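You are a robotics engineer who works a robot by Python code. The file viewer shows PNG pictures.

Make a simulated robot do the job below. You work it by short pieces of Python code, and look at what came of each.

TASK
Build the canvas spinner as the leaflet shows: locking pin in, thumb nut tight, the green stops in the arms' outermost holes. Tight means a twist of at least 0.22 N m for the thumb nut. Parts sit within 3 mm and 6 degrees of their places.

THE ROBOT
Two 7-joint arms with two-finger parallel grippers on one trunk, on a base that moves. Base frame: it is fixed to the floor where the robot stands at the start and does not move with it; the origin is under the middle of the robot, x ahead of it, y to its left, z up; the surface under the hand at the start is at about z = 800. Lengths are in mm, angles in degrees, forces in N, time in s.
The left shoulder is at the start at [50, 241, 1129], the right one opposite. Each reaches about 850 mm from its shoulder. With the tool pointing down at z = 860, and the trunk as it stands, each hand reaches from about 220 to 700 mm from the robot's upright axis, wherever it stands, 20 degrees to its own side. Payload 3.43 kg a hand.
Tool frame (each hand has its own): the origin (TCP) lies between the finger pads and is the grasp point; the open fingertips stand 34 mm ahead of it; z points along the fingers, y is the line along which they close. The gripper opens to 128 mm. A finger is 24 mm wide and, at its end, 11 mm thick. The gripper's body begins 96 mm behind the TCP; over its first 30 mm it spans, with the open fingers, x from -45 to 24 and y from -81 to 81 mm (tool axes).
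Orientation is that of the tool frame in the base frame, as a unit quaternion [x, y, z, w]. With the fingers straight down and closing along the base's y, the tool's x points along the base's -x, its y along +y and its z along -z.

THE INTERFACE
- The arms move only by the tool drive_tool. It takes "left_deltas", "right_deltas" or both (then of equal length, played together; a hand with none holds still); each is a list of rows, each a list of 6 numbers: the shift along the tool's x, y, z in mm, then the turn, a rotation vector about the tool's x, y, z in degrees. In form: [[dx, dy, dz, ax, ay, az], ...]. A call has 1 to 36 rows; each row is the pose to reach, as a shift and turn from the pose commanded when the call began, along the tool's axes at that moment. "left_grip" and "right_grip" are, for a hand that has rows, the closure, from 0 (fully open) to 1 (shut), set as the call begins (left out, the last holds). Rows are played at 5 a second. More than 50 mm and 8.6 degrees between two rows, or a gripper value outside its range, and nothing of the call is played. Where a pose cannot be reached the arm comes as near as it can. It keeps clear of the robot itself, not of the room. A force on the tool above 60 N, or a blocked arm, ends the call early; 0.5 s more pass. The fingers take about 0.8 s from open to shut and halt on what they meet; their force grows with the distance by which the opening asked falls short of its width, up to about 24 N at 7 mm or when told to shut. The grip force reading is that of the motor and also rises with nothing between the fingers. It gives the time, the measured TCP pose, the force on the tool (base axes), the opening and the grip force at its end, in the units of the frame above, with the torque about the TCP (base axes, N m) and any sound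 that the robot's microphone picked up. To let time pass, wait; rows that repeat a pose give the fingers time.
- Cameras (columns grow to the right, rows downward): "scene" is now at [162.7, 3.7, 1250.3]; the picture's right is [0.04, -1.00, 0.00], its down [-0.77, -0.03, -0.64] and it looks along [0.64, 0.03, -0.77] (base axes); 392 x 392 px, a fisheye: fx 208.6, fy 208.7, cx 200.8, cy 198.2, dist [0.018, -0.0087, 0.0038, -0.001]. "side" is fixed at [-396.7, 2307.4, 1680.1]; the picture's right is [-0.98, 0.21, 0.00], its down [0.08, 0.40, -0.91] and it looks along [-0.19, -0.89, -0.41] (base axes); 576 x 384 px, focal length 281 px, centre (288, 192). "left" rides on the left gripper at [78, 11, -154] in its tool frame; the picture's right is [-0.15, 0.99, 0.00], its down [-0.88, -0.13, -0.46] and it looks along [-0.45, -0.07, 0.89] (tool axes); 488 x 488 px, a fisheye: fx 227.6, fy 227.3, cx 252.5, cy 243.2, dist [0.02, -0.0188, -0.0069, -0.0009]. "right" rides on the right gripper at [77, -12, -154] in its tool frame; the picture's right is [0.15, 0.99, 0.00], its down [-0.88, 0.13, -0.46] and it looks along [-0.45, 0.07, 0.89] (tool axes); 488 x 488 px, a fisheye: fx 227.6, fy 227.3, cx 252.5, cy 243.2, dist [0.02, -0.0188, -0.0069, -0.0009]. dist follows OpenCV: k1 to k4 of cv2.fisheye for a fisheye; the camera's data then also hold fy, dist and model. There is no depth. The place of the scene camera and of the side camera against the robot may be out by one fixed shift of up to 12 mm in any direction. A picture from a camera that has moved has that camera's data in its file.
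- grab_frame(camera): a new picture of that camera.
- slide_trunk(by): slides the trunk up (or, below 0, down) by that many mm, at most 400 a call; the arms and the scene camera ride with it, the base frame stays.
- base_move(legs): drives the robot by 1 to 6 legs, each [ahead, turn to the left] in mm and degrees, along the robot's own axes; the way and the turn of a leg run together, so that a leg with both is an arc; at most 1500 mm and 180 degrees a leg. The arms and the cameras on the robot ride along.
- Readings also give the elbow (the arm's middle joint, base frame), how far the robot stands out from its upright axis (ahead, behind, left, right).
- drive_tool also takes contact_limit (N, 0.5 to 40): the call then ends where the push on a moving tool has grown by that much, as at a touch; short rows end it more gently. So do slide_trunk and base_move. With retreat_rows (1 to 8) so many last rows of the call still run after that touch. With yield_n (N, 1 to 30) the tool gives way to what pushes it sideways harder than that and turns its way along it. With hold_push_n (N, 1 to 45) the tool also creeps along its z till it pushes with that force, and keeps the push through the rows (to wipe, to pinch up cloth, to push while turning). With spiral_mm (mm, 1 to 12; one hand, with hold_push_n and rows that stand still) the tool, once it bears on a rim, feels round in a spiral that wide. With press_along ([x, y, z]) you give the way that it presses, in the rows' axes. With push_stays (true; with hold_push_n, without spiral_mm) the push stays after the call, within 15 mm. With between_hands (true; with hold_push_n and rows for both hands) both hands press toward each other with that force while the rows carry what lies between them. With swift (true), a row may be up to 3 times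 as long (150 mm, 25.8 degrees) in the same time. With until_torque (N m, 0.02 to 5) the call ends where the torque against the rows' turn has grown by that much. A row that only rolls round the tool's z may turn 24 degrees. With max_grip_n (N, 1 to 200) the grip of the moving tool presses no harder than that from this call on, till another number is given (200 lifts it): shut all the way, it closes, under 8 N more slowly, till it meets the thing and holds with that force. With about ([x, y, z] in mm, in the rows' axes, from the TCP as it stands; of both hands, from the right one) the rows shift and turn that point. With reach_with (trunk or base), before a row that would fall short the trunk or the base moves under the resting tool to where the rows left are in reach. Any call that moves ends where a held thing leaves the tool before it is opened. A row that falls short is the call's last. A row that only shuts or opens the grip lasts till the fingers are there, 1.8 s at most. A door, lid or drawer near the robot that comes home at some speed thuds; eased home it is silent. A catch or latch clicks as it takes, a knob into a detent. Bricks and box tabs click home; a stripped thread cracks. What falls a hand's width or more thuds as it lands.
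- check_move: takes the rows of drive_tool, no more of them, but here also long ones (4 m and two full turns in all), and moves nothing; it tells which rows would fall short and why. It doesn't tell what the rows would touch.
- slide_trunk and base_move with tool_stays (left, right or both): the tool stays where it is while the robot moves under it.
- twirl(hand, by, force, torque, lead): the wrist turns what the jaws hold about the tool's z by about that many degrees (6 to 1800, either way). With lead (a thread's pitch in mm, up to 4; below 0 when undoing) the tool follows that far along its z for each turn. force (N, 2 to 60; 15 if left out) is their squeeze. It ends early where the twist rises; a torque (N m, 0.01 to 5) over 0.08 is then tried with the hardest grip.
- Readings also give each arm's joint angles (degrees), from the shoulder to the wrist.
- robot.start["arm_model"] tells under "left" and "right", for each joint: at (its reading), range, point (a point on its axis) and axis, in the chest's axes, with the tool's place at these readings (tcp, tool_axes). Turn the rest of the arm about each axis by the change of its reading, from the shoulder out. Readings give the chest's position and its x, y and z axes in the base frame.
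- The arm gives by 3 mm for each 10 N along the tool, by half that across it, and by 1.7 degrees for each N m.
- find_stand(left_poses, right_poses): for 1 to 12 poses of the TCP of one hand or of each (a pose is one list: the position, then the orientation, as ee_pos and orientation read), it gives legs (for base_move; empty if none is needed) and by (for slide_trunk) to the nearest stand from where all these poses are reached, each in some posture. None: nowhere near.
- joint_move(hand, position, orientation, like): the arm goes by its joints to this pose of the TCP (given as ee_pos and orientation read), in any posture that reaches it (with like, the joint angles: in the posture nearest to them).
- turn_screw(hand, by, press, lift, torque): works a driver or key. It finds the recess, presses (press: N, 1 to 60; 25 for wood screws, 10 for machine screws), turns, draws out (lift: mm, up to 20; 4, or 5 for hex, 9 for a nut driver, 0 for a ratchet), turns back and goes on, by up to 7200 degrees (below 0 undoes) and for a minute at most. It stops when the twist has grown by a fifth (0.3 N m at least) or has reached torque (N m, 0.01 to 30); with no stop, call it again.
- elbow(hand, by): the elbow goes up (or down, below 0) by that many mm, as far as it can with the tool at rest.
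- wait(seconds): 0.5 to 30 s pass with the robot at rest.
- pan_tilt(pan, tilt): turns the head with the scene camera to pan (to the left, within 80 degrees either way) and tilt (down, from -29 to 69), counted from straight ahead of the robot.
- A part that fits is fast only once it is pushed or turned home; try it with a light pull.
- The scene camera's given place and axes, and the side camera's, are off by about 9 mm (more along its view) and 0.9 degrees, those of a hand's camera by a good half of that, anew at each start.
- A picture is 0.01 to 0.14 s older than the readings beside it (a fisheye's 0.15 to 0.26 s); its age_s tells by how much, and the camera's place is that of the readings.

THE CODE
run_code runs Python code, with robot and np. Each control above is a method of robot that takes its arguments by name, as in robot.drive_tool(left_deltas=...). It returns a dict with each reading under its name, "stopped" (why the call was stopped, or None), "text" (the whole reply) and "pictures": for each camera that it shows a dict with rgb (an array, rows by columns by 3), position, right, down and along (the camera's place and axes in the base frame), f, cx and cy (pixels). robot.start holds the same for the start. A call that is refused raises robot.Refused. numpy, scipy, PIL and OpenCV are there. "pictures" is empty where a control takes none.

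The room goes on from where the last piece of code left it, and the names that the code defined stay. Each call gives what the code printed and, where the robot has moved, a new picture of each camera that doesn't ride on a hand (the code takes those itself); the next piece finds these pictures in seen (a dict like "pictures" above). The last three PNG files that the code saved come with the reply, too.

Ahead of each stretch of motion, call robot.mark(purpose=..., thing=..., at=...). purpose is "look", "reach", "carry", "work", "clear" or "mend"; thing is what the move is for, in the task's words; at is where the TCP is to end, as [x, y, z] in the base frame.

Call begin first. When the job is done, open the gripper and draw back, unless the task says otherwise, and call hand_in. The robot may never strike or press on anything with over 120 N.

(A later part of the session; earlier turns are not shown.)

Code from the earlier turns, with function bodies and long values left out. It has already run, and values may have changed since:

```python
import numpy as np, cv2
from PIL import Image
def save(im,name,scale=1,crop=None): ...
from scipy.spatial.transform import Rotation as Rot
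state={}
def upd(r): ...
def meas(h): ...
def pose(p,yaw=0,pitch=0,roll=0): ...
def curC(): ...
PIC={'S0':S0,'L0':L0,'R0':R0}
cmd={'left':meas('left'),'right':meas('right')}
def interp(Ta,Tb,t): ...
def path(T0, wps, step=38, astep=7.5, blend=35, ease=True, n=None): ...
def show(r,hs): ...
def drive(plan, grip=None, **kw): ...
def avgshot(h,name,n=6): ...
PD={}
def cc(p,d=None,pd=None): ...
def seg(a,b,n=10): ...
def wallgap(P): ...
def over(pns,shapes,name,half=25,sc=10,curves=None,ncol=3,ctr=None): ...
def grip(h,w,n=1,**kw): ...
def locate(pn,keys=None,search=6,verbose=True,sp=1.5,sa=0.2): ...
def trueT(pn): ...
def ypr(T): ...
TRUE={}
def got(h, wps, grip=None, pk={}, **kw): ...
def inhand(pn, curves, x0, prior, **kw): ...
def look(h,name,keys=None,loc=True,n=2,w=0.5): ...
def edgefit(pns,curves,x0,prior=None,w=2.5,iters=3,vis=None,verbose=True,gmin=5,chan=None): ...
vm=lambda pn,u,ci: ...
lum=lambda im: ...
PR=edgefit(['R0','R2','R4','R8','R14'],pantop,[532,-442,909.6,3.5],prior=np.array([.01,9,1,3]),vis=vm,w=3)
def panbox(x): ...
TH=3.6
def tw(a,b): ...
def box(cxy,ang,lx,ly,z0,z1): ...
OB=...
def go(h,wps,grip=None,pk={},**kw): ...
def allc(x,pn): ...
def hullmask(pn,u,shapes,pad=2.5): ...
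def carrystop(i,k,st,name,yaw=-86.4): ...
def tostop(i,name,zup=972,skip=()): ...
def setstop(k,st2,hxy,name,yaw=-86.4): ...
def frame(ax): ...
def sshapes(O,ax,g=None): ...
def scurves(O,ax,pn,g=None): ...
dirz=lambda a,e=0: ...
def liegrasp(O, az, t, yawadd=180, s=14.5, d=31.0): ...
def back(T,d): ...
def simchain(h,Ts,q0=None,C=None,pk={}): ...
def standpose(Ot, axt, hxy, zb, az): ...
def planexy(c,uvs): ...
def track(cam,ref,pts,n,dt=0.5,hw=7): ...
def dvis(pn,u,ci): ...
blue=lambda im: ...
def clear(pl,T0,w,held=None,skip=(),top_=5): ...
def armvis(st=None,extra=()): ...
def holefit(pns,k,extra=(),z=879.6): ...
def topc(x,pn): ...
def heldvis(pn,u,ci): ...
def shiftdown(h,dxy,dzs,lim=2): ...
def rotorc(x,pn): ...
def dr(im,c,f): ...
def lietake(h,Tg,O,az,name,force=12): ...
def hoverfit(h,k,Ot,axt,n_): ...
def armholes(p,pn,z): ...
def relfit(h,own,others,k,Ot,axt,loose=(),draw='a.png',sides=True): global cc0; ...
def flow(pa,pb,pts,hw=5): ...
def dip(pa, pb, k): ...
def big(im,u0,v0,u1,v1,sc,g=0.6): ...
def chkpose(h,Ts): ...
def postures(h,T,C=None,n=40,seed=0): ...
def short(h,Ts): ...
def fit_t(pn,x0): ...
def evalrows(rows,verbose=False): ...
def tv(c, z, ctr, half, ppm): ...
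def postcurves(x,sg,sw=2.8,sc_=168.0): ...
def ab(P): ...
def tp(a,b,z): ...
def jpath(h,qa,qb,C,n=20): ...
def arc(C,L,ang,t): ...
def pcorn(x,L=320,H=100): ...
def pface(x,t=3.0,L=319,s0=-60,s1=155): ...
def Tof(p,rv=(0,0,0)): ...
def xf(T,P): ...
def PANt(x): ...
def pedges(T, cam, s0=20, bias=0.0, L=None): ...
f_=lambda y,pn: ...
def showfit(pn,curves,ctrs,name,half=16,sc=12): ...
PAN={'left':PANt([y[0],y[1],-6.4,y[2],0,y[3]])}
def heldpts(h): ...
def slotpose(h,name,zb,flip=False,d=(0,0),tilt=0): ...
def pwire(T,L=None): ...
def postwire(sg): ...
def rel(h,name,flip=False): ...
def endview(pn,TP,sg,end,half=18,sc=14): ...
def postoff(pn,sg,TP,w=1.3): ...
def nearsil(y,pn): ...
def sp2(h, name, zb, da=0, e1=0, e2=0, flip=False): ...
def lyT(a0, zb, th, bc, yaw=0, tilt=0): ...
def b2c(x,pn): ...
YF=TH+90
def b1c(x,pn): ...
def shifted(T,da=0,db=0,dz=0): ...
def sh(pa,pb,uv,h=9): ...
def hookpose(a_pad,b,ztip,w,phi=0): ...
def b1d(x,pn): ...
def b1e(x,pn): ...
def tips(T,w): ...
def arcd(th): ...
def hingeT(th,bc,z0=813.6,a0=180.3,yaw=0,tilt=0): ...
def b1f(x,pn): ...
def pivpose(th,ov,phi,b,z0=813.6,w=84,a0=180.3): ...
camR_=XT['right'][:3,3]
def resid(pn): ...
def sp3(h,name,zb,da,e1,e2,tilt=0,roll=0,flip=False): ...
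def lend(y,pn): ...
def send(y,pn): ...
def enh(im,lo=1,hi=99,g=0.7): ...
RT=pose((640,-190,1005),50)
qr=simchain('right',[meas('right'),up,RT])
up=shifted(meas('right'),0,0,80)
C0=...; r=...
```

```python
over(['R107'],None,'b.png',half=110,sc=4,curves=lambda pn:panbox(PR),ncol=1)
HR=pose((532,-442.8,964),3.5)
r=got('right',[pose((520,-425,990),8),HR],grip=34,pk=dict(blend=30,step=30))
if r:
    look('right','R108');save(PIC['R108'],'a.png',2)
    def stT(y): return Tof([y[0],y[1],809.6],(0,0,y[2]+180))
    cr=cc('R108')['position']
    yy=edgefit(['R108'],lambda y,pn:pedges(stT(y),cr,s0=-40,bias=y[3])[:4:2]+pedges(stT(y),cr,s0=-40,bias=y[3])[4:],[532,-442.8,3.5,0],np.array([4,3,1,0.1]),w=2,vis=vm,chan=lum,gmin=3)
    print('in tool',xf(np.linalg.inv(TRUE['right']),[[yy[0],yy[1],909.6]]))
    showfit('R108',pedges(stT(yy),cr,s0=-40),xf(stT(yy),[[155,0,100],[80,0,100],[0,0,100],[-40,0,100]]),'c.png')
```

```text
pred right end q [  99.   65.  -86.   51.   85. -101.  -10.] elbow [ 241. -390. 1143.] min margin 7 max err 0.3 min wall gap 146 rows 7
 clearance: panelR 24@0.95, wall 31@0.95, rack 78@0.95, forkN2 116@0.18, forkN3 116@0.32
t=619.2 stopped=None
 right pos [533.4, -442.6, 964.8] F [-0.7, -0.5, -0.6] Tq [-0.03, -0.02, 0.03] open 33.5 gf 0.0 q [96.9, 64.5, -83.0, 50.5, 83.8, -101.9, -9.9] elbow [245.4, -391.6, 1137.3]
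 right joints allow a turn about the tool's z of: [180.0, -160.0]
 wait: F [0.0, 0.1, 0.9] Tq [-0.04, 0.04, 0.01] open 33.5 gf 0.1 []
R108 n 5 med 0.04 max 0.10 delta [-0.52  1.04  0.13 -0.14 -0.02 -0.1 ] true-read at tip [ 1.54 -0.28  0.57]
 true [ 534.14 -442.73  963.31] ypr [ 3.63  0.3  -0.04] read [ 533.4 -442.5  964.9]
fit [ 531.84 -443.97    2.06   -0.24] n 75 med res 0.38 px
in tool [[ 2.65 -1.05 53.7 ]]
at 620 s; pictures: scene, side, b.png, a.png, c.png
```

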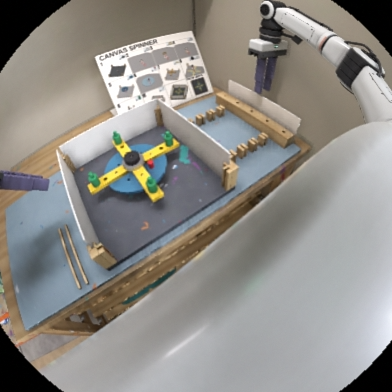

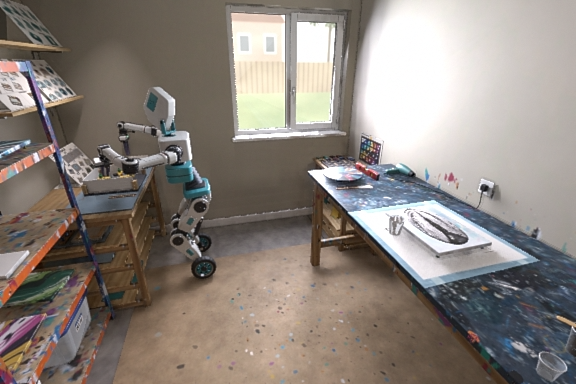

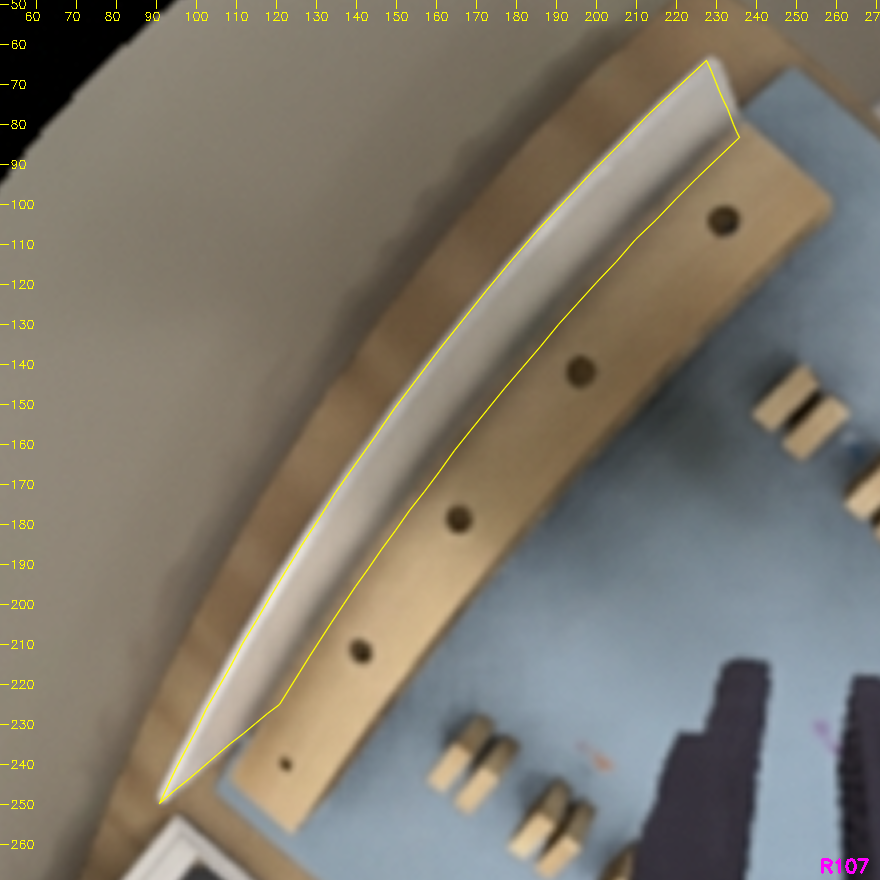

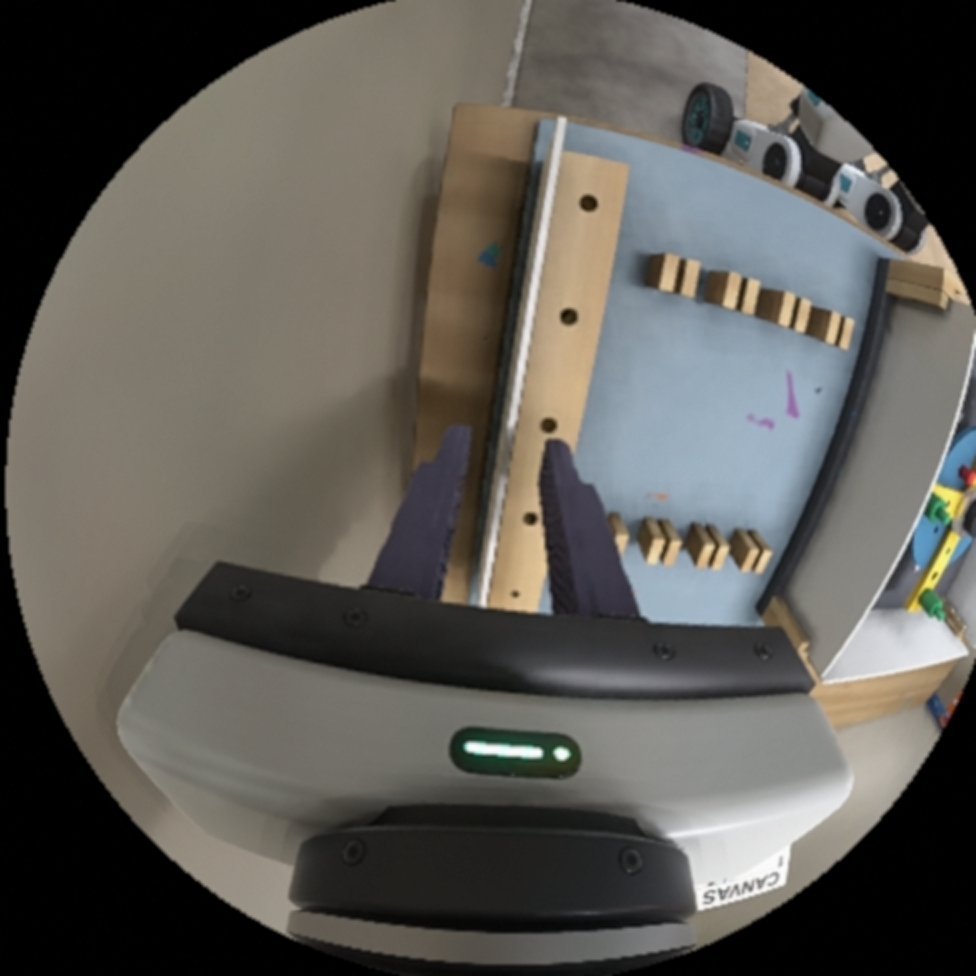

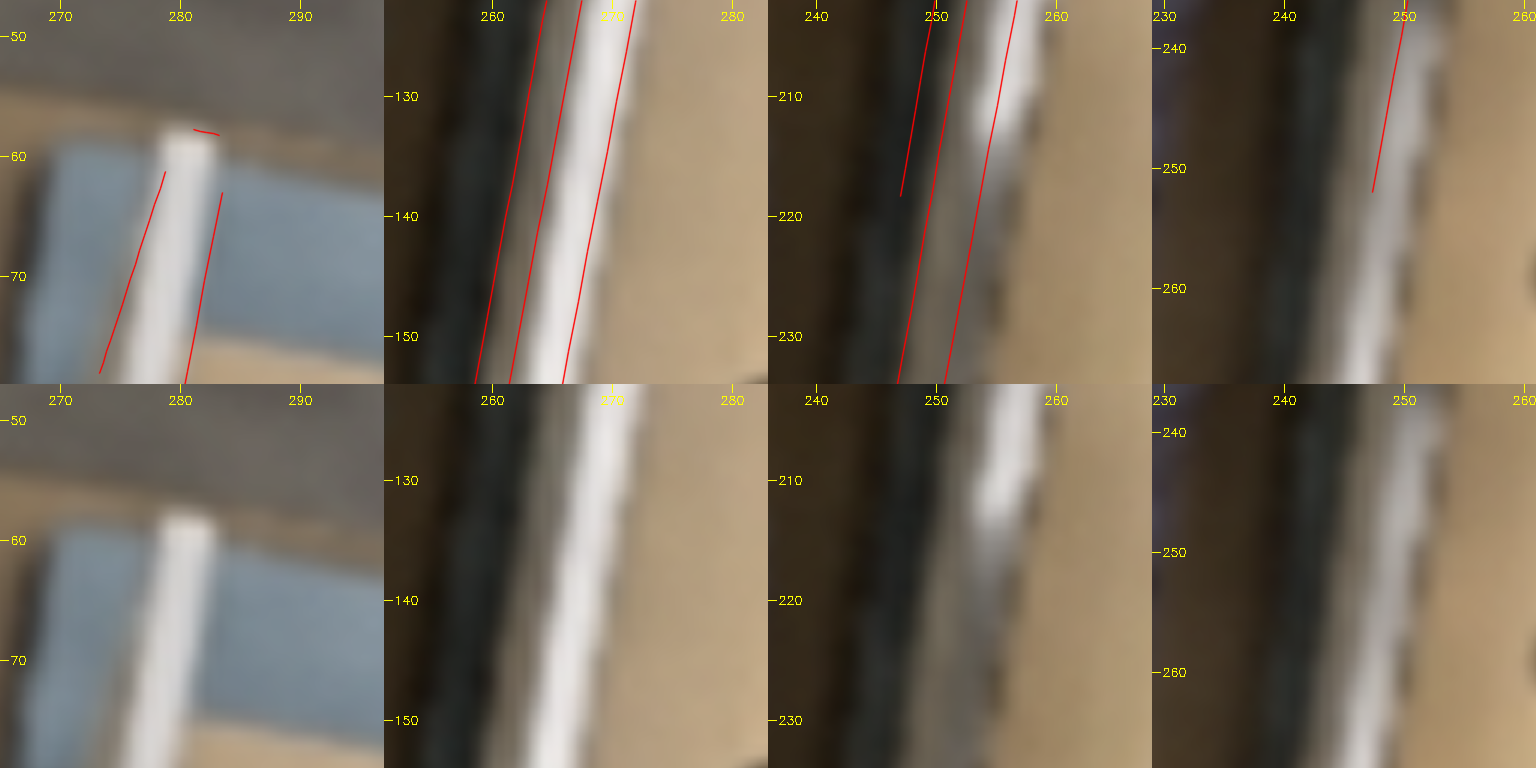

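```python
def topf(y,pn):
    T=stT(y);h=2+y[3];return [xf(T,seg([15,h,100],[155,h,100],50)),xf(T,seg([15,-h,100],[155,-h,100],50)),xf(T,seg([160,-1,100],[160,1,100],5))]
yy=edgefit(['R108'],topf,[531.8,-441.9,3.3,0],np.array([4,3,1,0.3]),w=1.2,vis=vm,chan=lum,gmin=3)
assert abs(yy[1]+442.3)<1.5 and abs(yy[2]-3.4)<0.6
GRr=pose((yy[0],yy[1],903.2),yy[2])
r=got('right',[GRr],skip=('panelR',),pk=dict(step=25))
if r:
    r=grip('right',0,max_grip_n=7)
    r=grip('right',0,max_grip_n=20)
    look('right','R109');save(PIC['R109'],'a.png',2)
    zt=0.5*(TRUE['right'][2,3]+state['right_ee_pos'][2])-909.6;print(zt)
    yR=inhand('R109',lambda y,pn:pedges(PANt([y[0],y[1],zt,y[2],0,y[3]]),camR_,bias=y[4])[:4],[0,0.3,0.3,0,0],np.array([3,1,1,1,0.15]),w=2,chan=lum,gmin=2)
    showfit('R109t',pedges(PANt([yR[0],yR[1],zt,yR[2],0,yR[3]]),camR_,bias=yR[4]),[[155,0,-6],[159,0,85],[80,0,-6],[25,0,-6]],'b.png');
```

```text
fit [ 531.91 -441.4     3.39   -0.19] n 109 med res 0.08 px
 pred right end q [ 89.  66. -84.  53.  87. -94.  -8.] elbow [ 236. -395. 1119.] min margin 15 max err 0.2 min wall gap 165 rows 4
 clearance: rack 18@0.88, wall 32@0.00, table 58@0.88, forkF3 93@0.88, forkN3 94@0.88
t=620.9 stopped=None
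 right pos [529.4, -440.9, 903.5] F [0.5, -0.3, 1.0] Tq [0.01, 0.01, 0.01] open 33.5 gf 0.0 q [91.2, 66.9, -86.9, 54.0, 88.1, -94.0, -8.4] elbow [234.2, -396.4, 1119.0]
 right joints allow a turn about the tool's z of: [180.0, -160.0]
t=623.9 stopped=None
 right pos [529.2, -440.0, 905.7] F [-0.6, -0.6, -0.6] Tq [-0.03, 0.03, 0.0] open 3.9 gf 7.5 q [91.4, 66.6, -86.9, 54.0, 87.8, -94.3, -8.1] elbow [236.1, -396.3, 1123.0]
 right joints allow a turn about the tool's z of: [180.0, -160.0]
t=624.4 stopped=None
 right pos [529.2, -440.0, 905.7] F [0.1, -0.5, -0.3] Tq [0.0, 0.02, -0.01] open 3.8 gf 23.7 q [91.4, 66.6, -86.9, 54.0, 87.7, -94.3, -8.1] elbow [236.1, -396.3, 1123.0]
 right joints allow a turn about the tool's z of: [180.0, -160.0]
 wait: F [-0.2, 0.3, -0.8] Tq [0.01, 0.02, 0.03] open 3.6 gf 24.0 []
R109 n 4 med 0.04 max 0.09 delta [-0.7  -0.02  1.11 -0.02 -0.14 -0.03] true-read at tip [ 0.79 -1.07 -0.97]
 true [ 530.27 -441.66  905.44] ypr [ 3.48 -0.35 -0.12] read [ 529.2 -440.   905.7]
-4.02881957686111
fit [-1.14  0.25  0.45  0.05 -0.23] n 114 med res 0.08 px
at 625 s; pictures: scene, side, a.png, b.png
```

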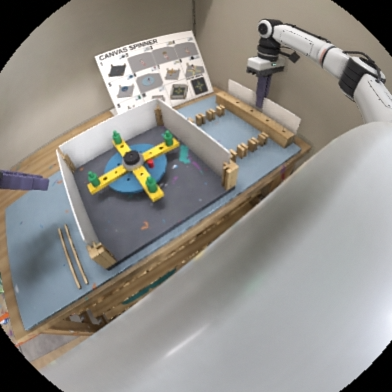

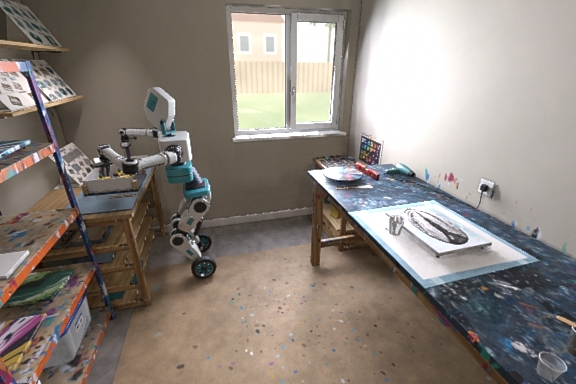

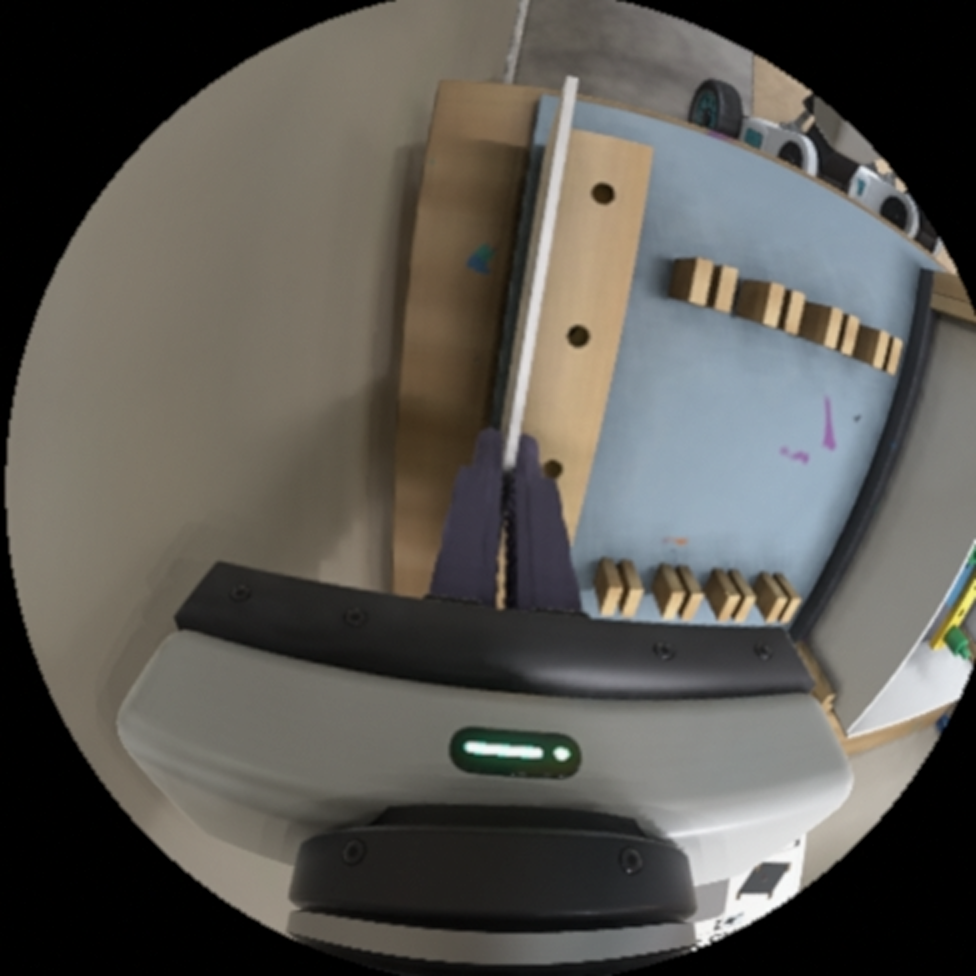

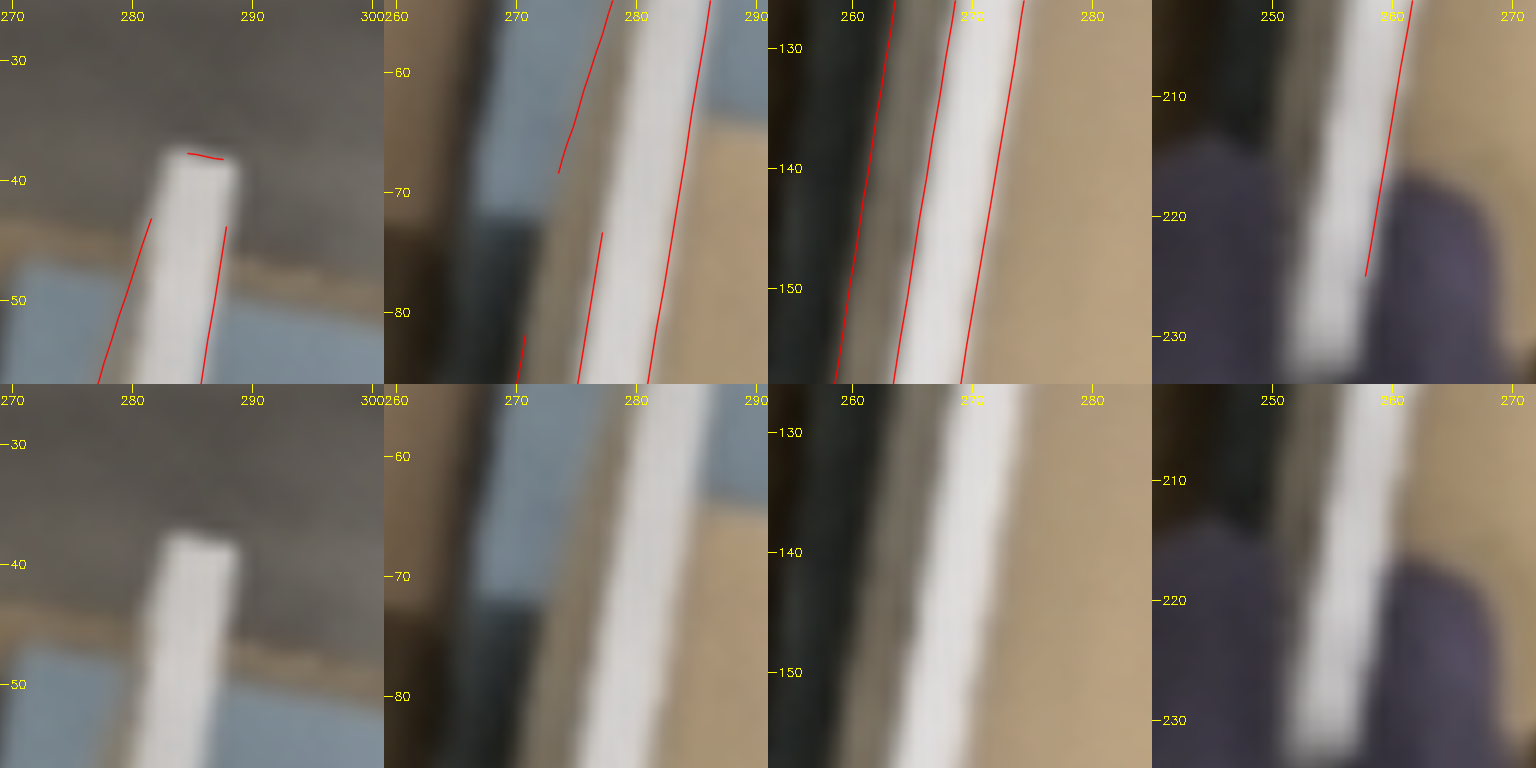

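```python
del OB['panelR']
tl=min(np.arange(-1,1,0.01),key=lambda t:abs((TRUE['right']@PANt([0,0,zt,0,t,0]))[2,0]));print(tl)
yR=inhand('R109',lambda y,pn:pedges(PANt([y[0],y[1],zt,y[2],tl,y[3]]),camR_,bias=y[4])[:4],yR,np.array([3,1,1,1,0.15]),w=2,chan=lum,gmin=2)
PAN['right']=PANt([yR[0],yR[1],zt,0.4,tl,yR[3]])
HS=sp3('right','near',898.5,0,0,0,flip=True);print(HS[:3,3],ypr(HS))
A=shifted(TRUE['right'],0,2,85)
B=sp3('right','near',948,0,0,0,flip=True)
M=interp(A,B,0.22);M[2,3]=B[2,3]
W=[A,M,B,HS];simchain('right',[meas('right')]+W)
pl=path(TRUE['right'],W,blend=30,step=34,astep=7);c_=clear(pl[3:-3],pl[2],4,heldpts('right'),skip=('table',),top_=8)
robot.mark(purpose='carry',thing='right white panel',at=list(map(float,sp3('right','near',827.5,0,0,0,flip=True)[:3,3])))
r=got('right',W,held=heldpts('right'),skip=('table',),pk=dict(blend=30,step=34,astep=7),minc=0.3,dry=c_<15)
if r:
    look('right','R110');rel('right','near',True);TP=TRUE['right']@PAN['right']
    avgshot('left','L91',4);locate('L91',search=7,sp=3,sa=0.4);avgshot('scene','S43',6);locate('S43',search=7,sp=3,sa=0.5)
    Image.fromarray(np.hstack([endview('R110',TP,(-1,-1),1),endview('L91',TP,(-1,1),-1),endview('S43',TP,(-1,1),-1)])).save('b.png');save(PIC['R110'],'a.png',2)
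    o1=postoff('R110',(-1,-1),TP)
    y2=inhand('R110',lambda y,pn:pedges(PANt([y[0],y[1],zt,y[2],tl,y[3]]),camR_,bias=y[4])[:4],yR,np.array([3,1,1,1,0.15]),w=1.5,chan=lum,gmin=2)
```

```text
-0.3499999999999994
fit [-0.58  0.34  0.58  0.08 -0.34] n 115 med res 0.08 px
[335.12   7.3  994.47] [93.73 -0.35  0.4 ]
  -> [ 530. -440.  990.] q [ 102.   63.  -85.   50.   84. -105.  -10.] elbow [ 245. -388. 1151.] err 0.3 margin 10
  -> [ 487. -341. 1044.] q [ 111.   68.  -89.   77.   93. -112.   -6.] elbow [ 218. -404. 1166.] err 0.0 margin 3
  -> [ 335.    7. 1044.] q [ 111.   38.  -81.  116.  115. -102.   -4.] elbow [ 317. -283. 1211.] err 0.3 margin 2
  -> [335.   7. 994.] q [106.  39. -85. 120. 109. -97.  -3.] elbow [ 322. -288. 1188.] err 0.2 margin 14
 clearance: slotR 20@0.44, pstop3 28@0.56, pstop2 28@0.83, slotL 42@0.99, nut 45@0.70, rack 45@0.00, wall 45@0.00, post-1-1 55@0.99
 pred right end q [107.  39. -86. 120. 109. -96.  -3.] elbow [ 320. -289. 1193.] min margin 3 max err 0.3 min wall gap 155 rows 20
 clearance: rack 2@0.04, post-1+1 6@0.99, post-1-1 6@0.99, slotR 8@0.96, slotL 9@0.98
t=629.4 stopped=None
 right pos [336.6, 8.8, 994.3] F [0.2, -0.5, -1.5] Tq [0.0, 0.0, 0.01] open 3.6 gf 24.4 q [103.9, 39.2, -82.6, 120.2, 108.0, -98.4, -2.5] elbow [328.8, -284.8, 1181.9]
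 right joints allow a turn about the tool's z of: [180.0, -170.0]
 wait: F [0.3, 0.1, -1.4] Tq [0.02, 0.01, 0.01] open 3.6 gf 24.3 []
R110 n 15 med 0.17 max 0.42 delta [ 0.16 -1.66 -1.14  0.06  0.01 -0.06] true-read at tip [ 0.27 -2.21  0.17]
 true [336.35   7.93 994.5 ] ypr [93.56 -0.21  0.41] read [336.6   9.  994. ]
 in slot frame: +end [159.21   0.76  70.63]  -end [-160.79    1.72   71.42]  top [ -0.54   1.26 171.03]
L91 n 12 med 0.07 max 0.39 delta [1.32 1.77 0.78 0.15 0.04 0.04] true-read at tip [-1.76  0.35 -1.01]
S43 n 2 med 0.13 max 0.14 delta [ 0.15  1.12 -2.56 -0.32  0.01  0.11] true-read at tip [-3.83  2.35  0.27]
 post (-1, -1) in R110 seen off by [-0.71  0.48]
fit [-0.97  0.23  0.26  0.03  0.02] n 123 med res 0.09 px
at 630 s; pictures: scene, side, b.png, a.png
```

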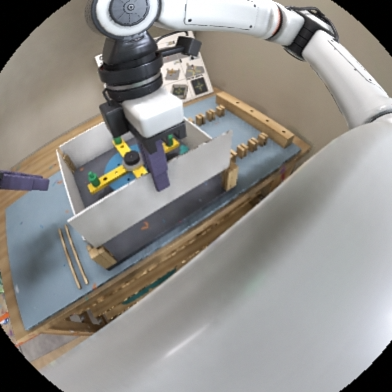

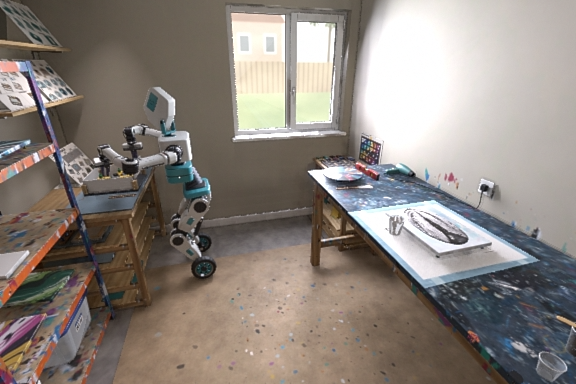

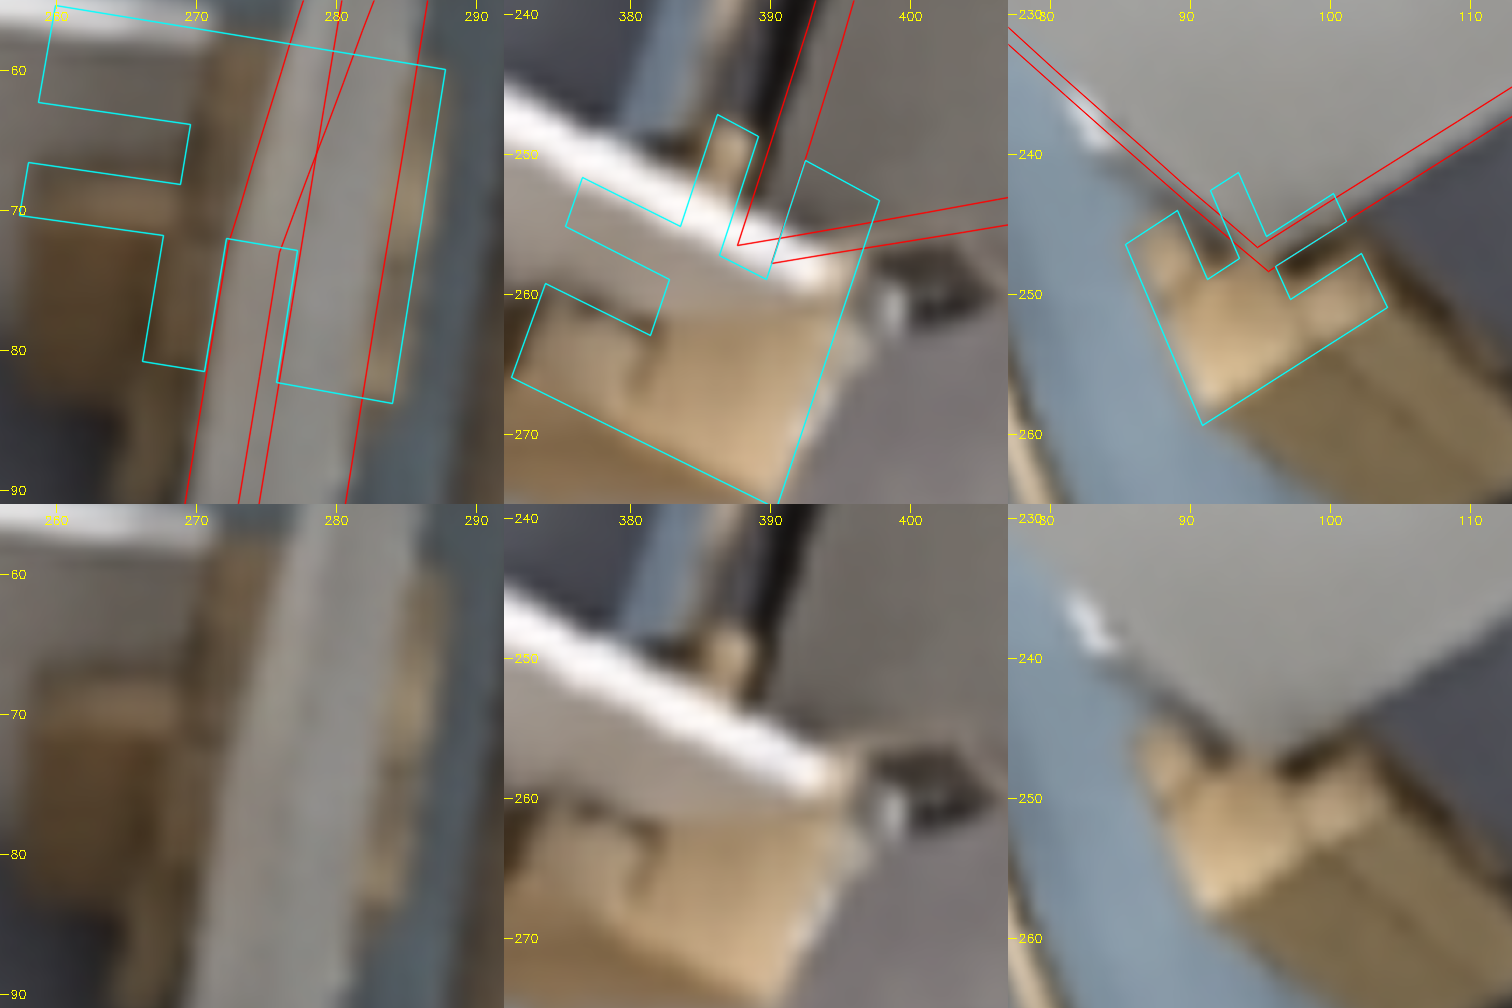

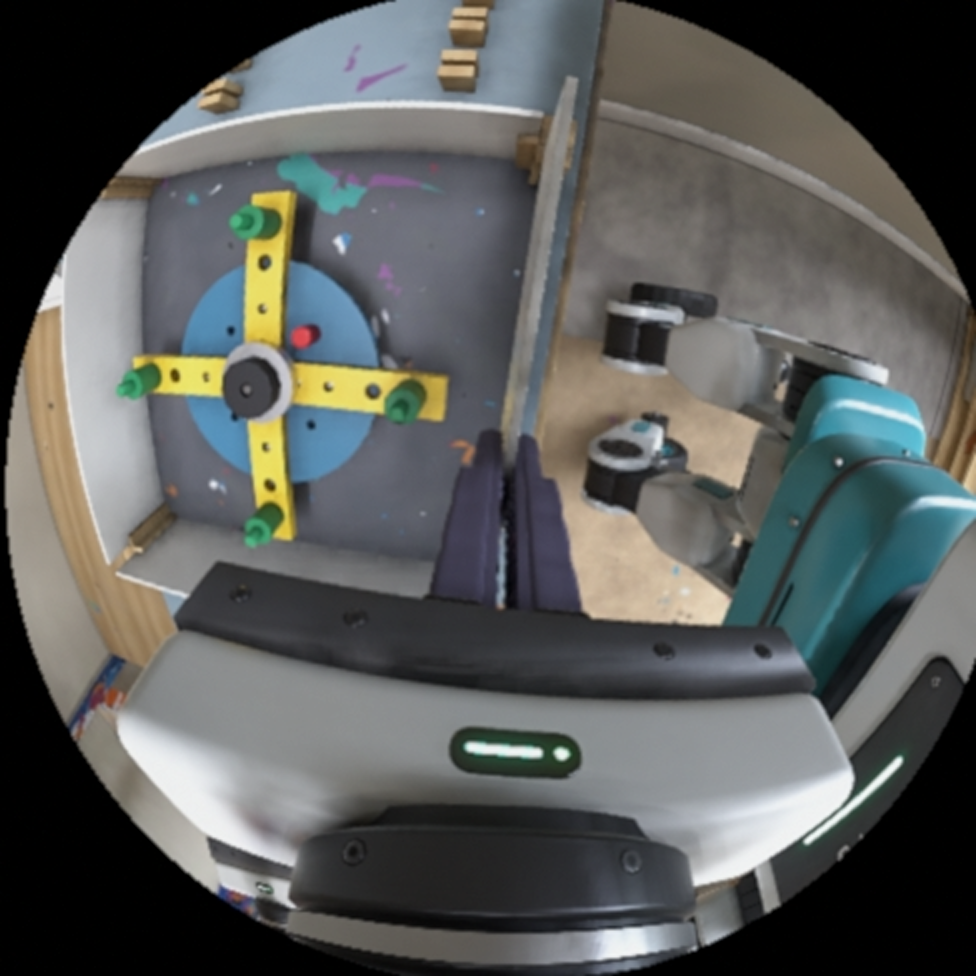

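```python
cmd['right']=TRUE['right'].copy()
D=rel('right','near',True);rv=Rot.from_matrix(D[:3,:3]).as_rotvec(degrees=True);print(rv)
pl=[sp3('right','near',z,-0.15,0.05,0.25,rv[1],rv[0],True) for z in(898.2,897.3,895.5,893,890,887)]
r=drive({'right':pl},contact_limit=2.0)
look('right','R111');rel('right','near',True);TP=TRUE['right']@PAN['right']
avgshot('left','L92',4);locate('L92',search=7,sp=3,sa=0.4);avgshot('scene','S44',6);PD['S44']=PD['S43']
Image.fromarray(np.hstack([endview('R111',TP,(-1,-1),1),endview('L92',TP,(-1,1),-1),endview('S44',TP,(-1,1),-1)])).save('b.png')
y2=inhand('R111',lambda y,pn:pedges(PANt([y[0],y[1],zt,y[2],tl,y[3]]),camR_,bias=y[4])[:4],yR,np.array([3,1,1,1,0.15]),w=1.5,chan=lum,gmin=2)
```

```text
in slot frame: +end [159.21   0.76  70.63]  -end [-160.79    1.72   71.42]  top [ -0.54   1.26 171.03]
[-0.01  0.14 -0.17]
t=631.4 stopped=None
 right pos [332.8, 6.8, 983.4] F [0.2, -0.2, -0.8] Tq [0.02, -0.02, 0.0] open 3.6 gf 23.4 q [102.6, 39.7, -83.3, 121.4, 106.5, -97.5, -2.0] elbow [324.9, -291.3, 1175.1]
 right joints allow a turn about the tool's z of: [180.0, -170.0]
 wait: F [-0.6, 0.6, -1.2] Tq [-0.05, -0.01, 0.04] open 3.6 gf 23.9 []
R111 n 17 med 0.17 max 0.34 delta [ 0.31 -1.55 -0.34  0.1  -0.02 -0.01] true-read at tip [ 0.16 -1.89 -0.54]
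 true [334.54   6.3  983.92] ypr [93.56 -0.22  0.44] read [332.8   6.9 983.3]
 in slot frame: +end [160.74  -1.17  60.08]  -end [-159.26   -0.24   60.81]  top [  0.96  -0.64 160.45]
L92 n 12 med 0.06 max 0.33 delta [1.51 1.72 0.7  0.14 0.01 0.02] true-read at tip [-1.85  0.3  -0.95]
fit [-1.03  0.21  0.28  0.03  0.  ] n 121 med res 0.09 px
at 632 s; pictures: scene, side, b.png
```

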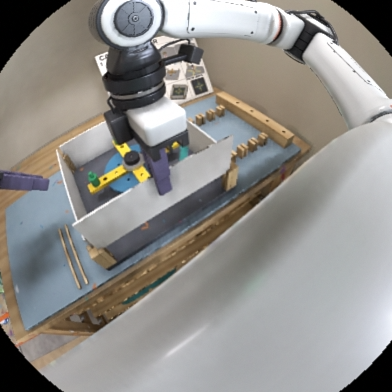

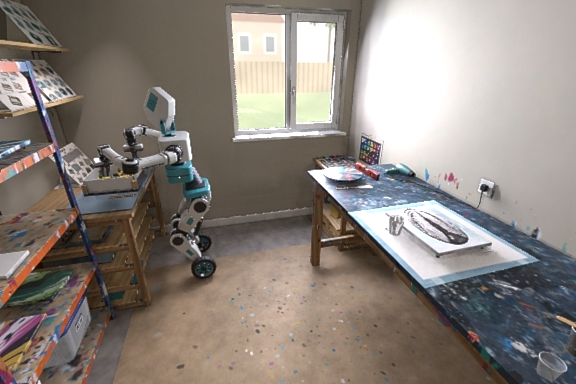

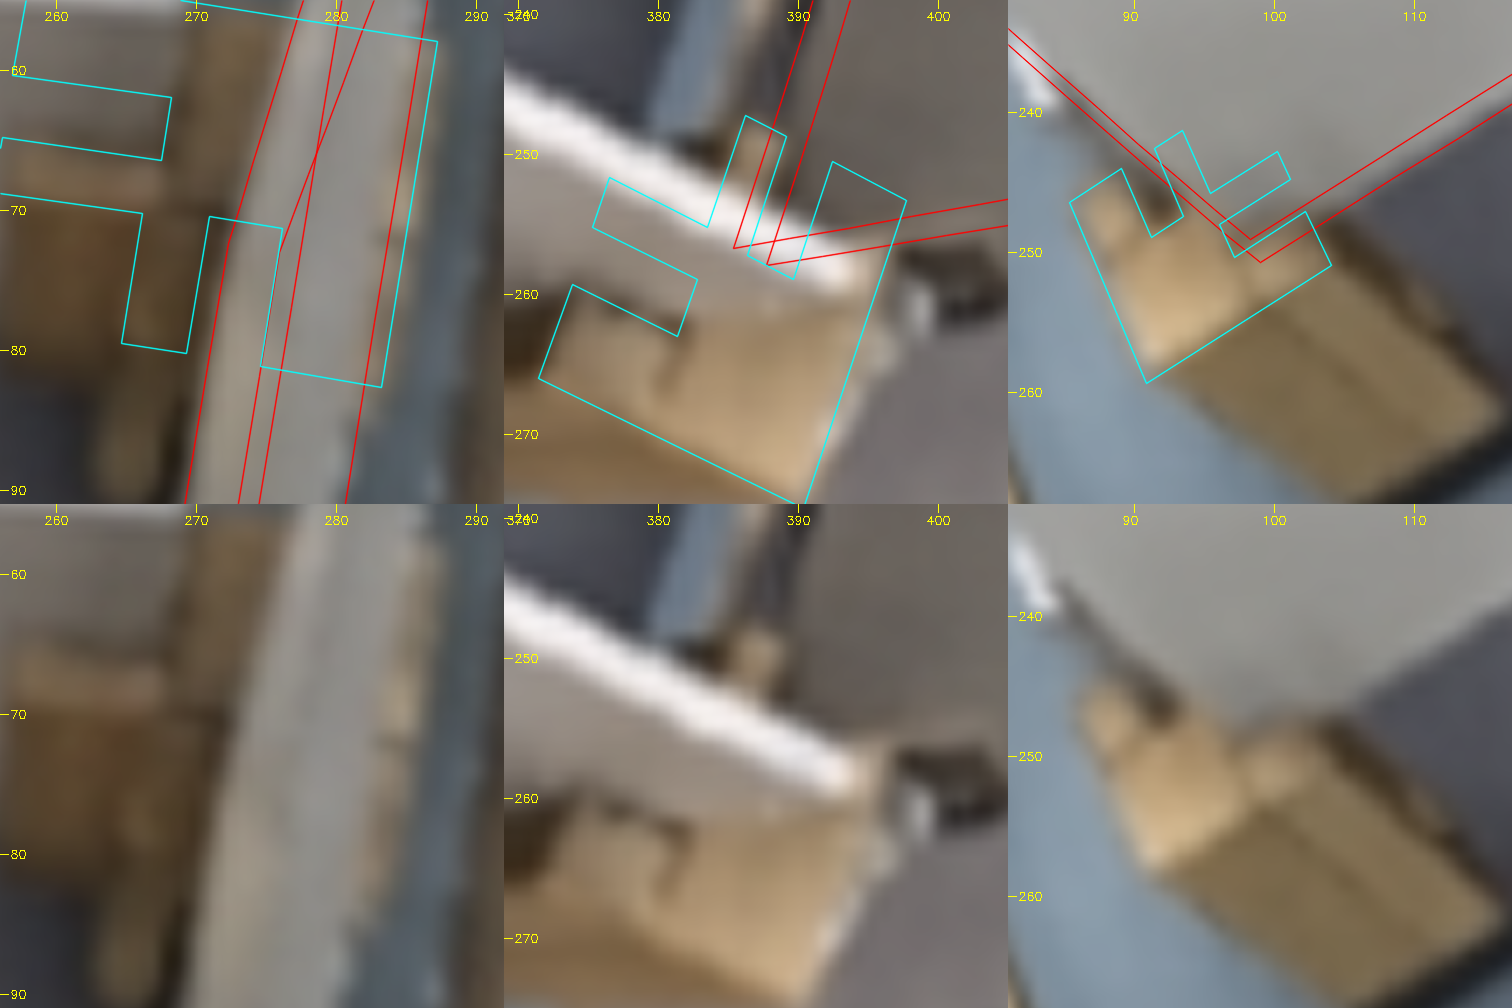

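```python
cmd['right']=TRUE['right'].copy()
pl=[sp3('right','near',z,0.1,-0.55,0.0,0.05,0,True) for z in(882,872,862,852,842,834,830.5,828.7,827.3,826,825)]
r=drive({'right':pl},contact_limit=4.0)
look('right','R112');rel('right','near',True);TP=TRUE['right']@PAN['right']
y2=inhand('R112',lambda y,pn:pedges(PANt([y[0],y[1],zt,y[2],tl,y[3]]),camR_,bias=y[4])[:3],yR,np.array([3,1,1,1,0.15]),w=1.5,chan=lum,gmin=2)
save(PIC['R112'],'a.png',2)
```

```text
[right off target by 3.7 mm 0.3 deg]
t=635.4 stopped=stopped in row 10 (right hand): the force on the tool changed by as much as was asked; the commanded pose now lies on the row's line, as far along as the tool got
 right pos [333.6, 8.5, 924.1] F [0.2, -0.1, -0.7] Tq [-0.02, 0.0, -0.11] open 3.6 gf 23.9 q [95.8, 40.3, -87.7, 124.1, 97.5, -92.7, -1.7] elbow [326.3, -288.0, 1146.5]
 right joints allow a turn about the tool's z of: [170.0, -170.0]
 stopped in row 10 (right hand): the force on the tool changed by as much as was asked; the commanded pose now lies on the row's line, as far along as the tool got
 wait: F [0.8, 0.8, -1.0] Tq [-0.02, 0.03, -0.04] open 3.6 gf 23.5 []
R112 n 11 med 0.18 max 0.31 delta [-0.97 -1.11 -1.25  0.12  0.08 -0.02] true-read at tip [ 1.11 -1.78  0.42]
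 true [334.99   7.32 924.34] ypr [93.93 -0.27  0.41] read [333.6   8.5 924. ]
 in slot frame: +end [159.83   0.4    0.64]  -end [-160.17   -0.71    1.11]  top [ -0.02  -0.13 100.87]
fit [-0.67  0.43  0.7   0.22 -0.34] n 110 med res 0.06 px
at 636 s; pictures: scene, side, a.png
```

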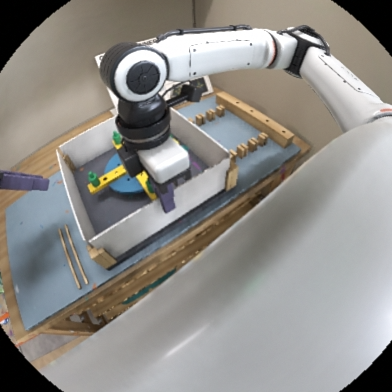

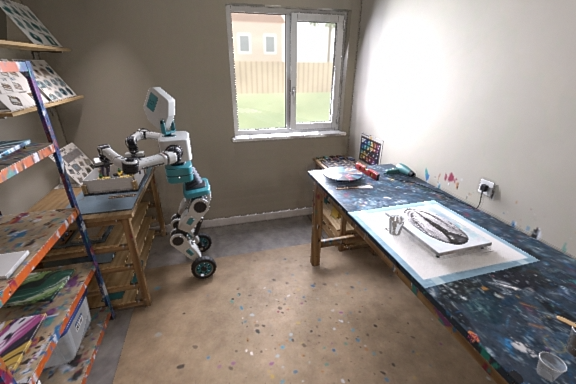

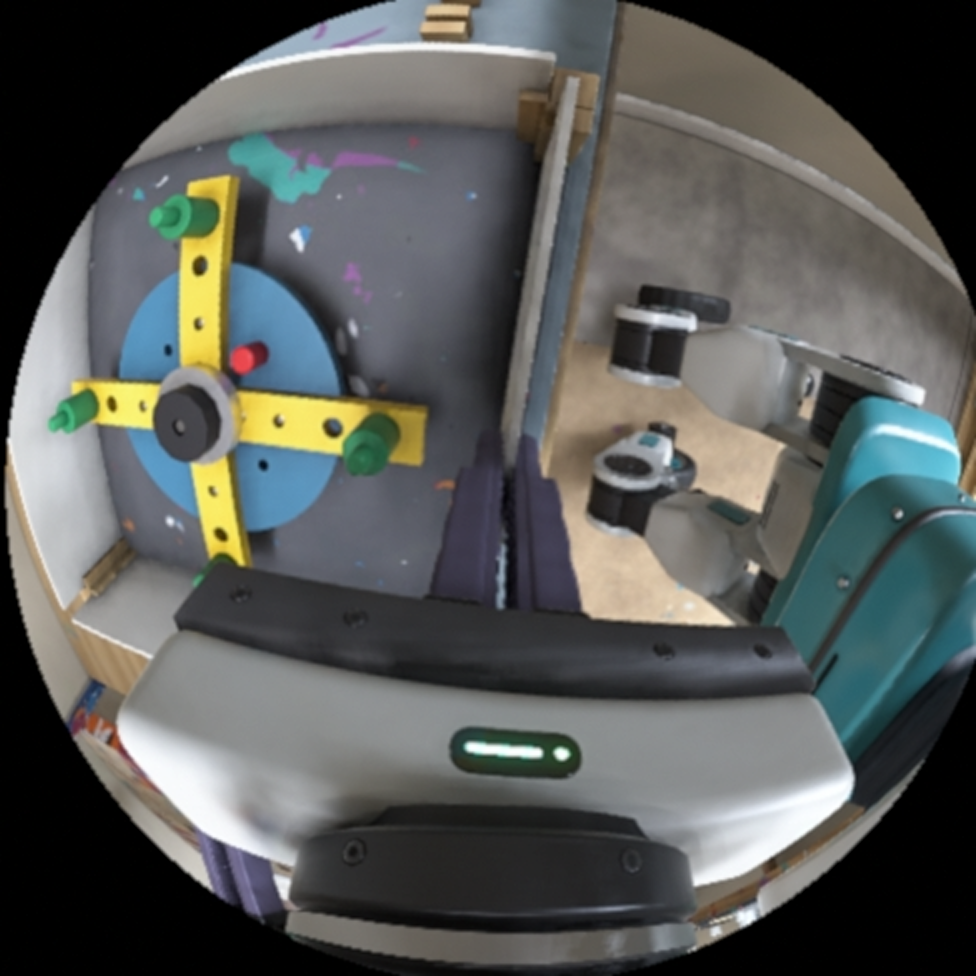

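```python
OB['slotN']=box(tw(-168.2,0),TH+90,320,4,827.5,927.5)
robot.mark(purpose='clear',thing='right white panel',at=[330,-10,1015])
r=grip('right',18)
A=shifted(meas('right'),0,0,90)
r=go('right',[A],grip=18,pk=dict(step=34))
if r:
    look('right','R113',n=4);save(PIC['R113'],'a.png',2)
    avgshot('left','L93',4);locate('L93',search=7,sp=3,sa=0.4);save(PIC['L93'],'b.png',2)
```

```text
t=637.3 stopped=None
 right pos [333.0, 9.5, 923.6] F [0.6, -0.2, 0.7] Tq [0.01, -0.01, 0.0] open 17.5 gf 0.1 q [95.8, 40.1, -87.7, 124.2, 97.5, -92.7, -1.4] elbow [326.3, -288.0, 1146.5]
 right joints allow a turn about the tool's z of: [170.0, -170.0]
 pred right end q [ 105.   38.  -80.  119.  110. -101.   -2.] elbow [ 324. -283. 1188.] min margin 14 max err 0.3 min wall gap 266 rows 4
 clearance: slotN 5@0.08, armNear 27@0.00, pstop2 28@0.00, plate 68@0.00, disc 74@0.00
t=638.5 stopped=None
 right pos [332.3, 8.9, 1012.8] F [-0.4, -0.7, 0.1] Tq [0.02, 0.0, 0.02] open 17.5 gf 0.0 q [104.2, 38.6, -79.4, 119.3, 109.9, -101.2, -2.1] elbow [325.0, -284.7, 1183.8]
 right joints allow a turn about the tool's z of: [180.0, -170.0]
 wait: F [0.8, -0.4, -0.3] Tq [0.02, 0.02, -0.04] open 17.5 gf 0.0 []
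R113 n 11 med 0.11 max 0.20 delta [-0.33 -2.2  -0.71  0.12  0.05 -0.03] true-read at tip [ 0.73 -2.6  -0.55]
 true [ 333.63    7.68 1012.78] ypr [93.93 -0.26  0.44] read [ 332.3    8.9 1012.3]
L93 n 11 med 0.06 max 0.43 delta [1.37 1.78 0.74 0.15 0.04 0.02] true-read at tip [-1.83  0.31 -0.97]
at 639 s; pictures: scene, side, a.png, b.png
```

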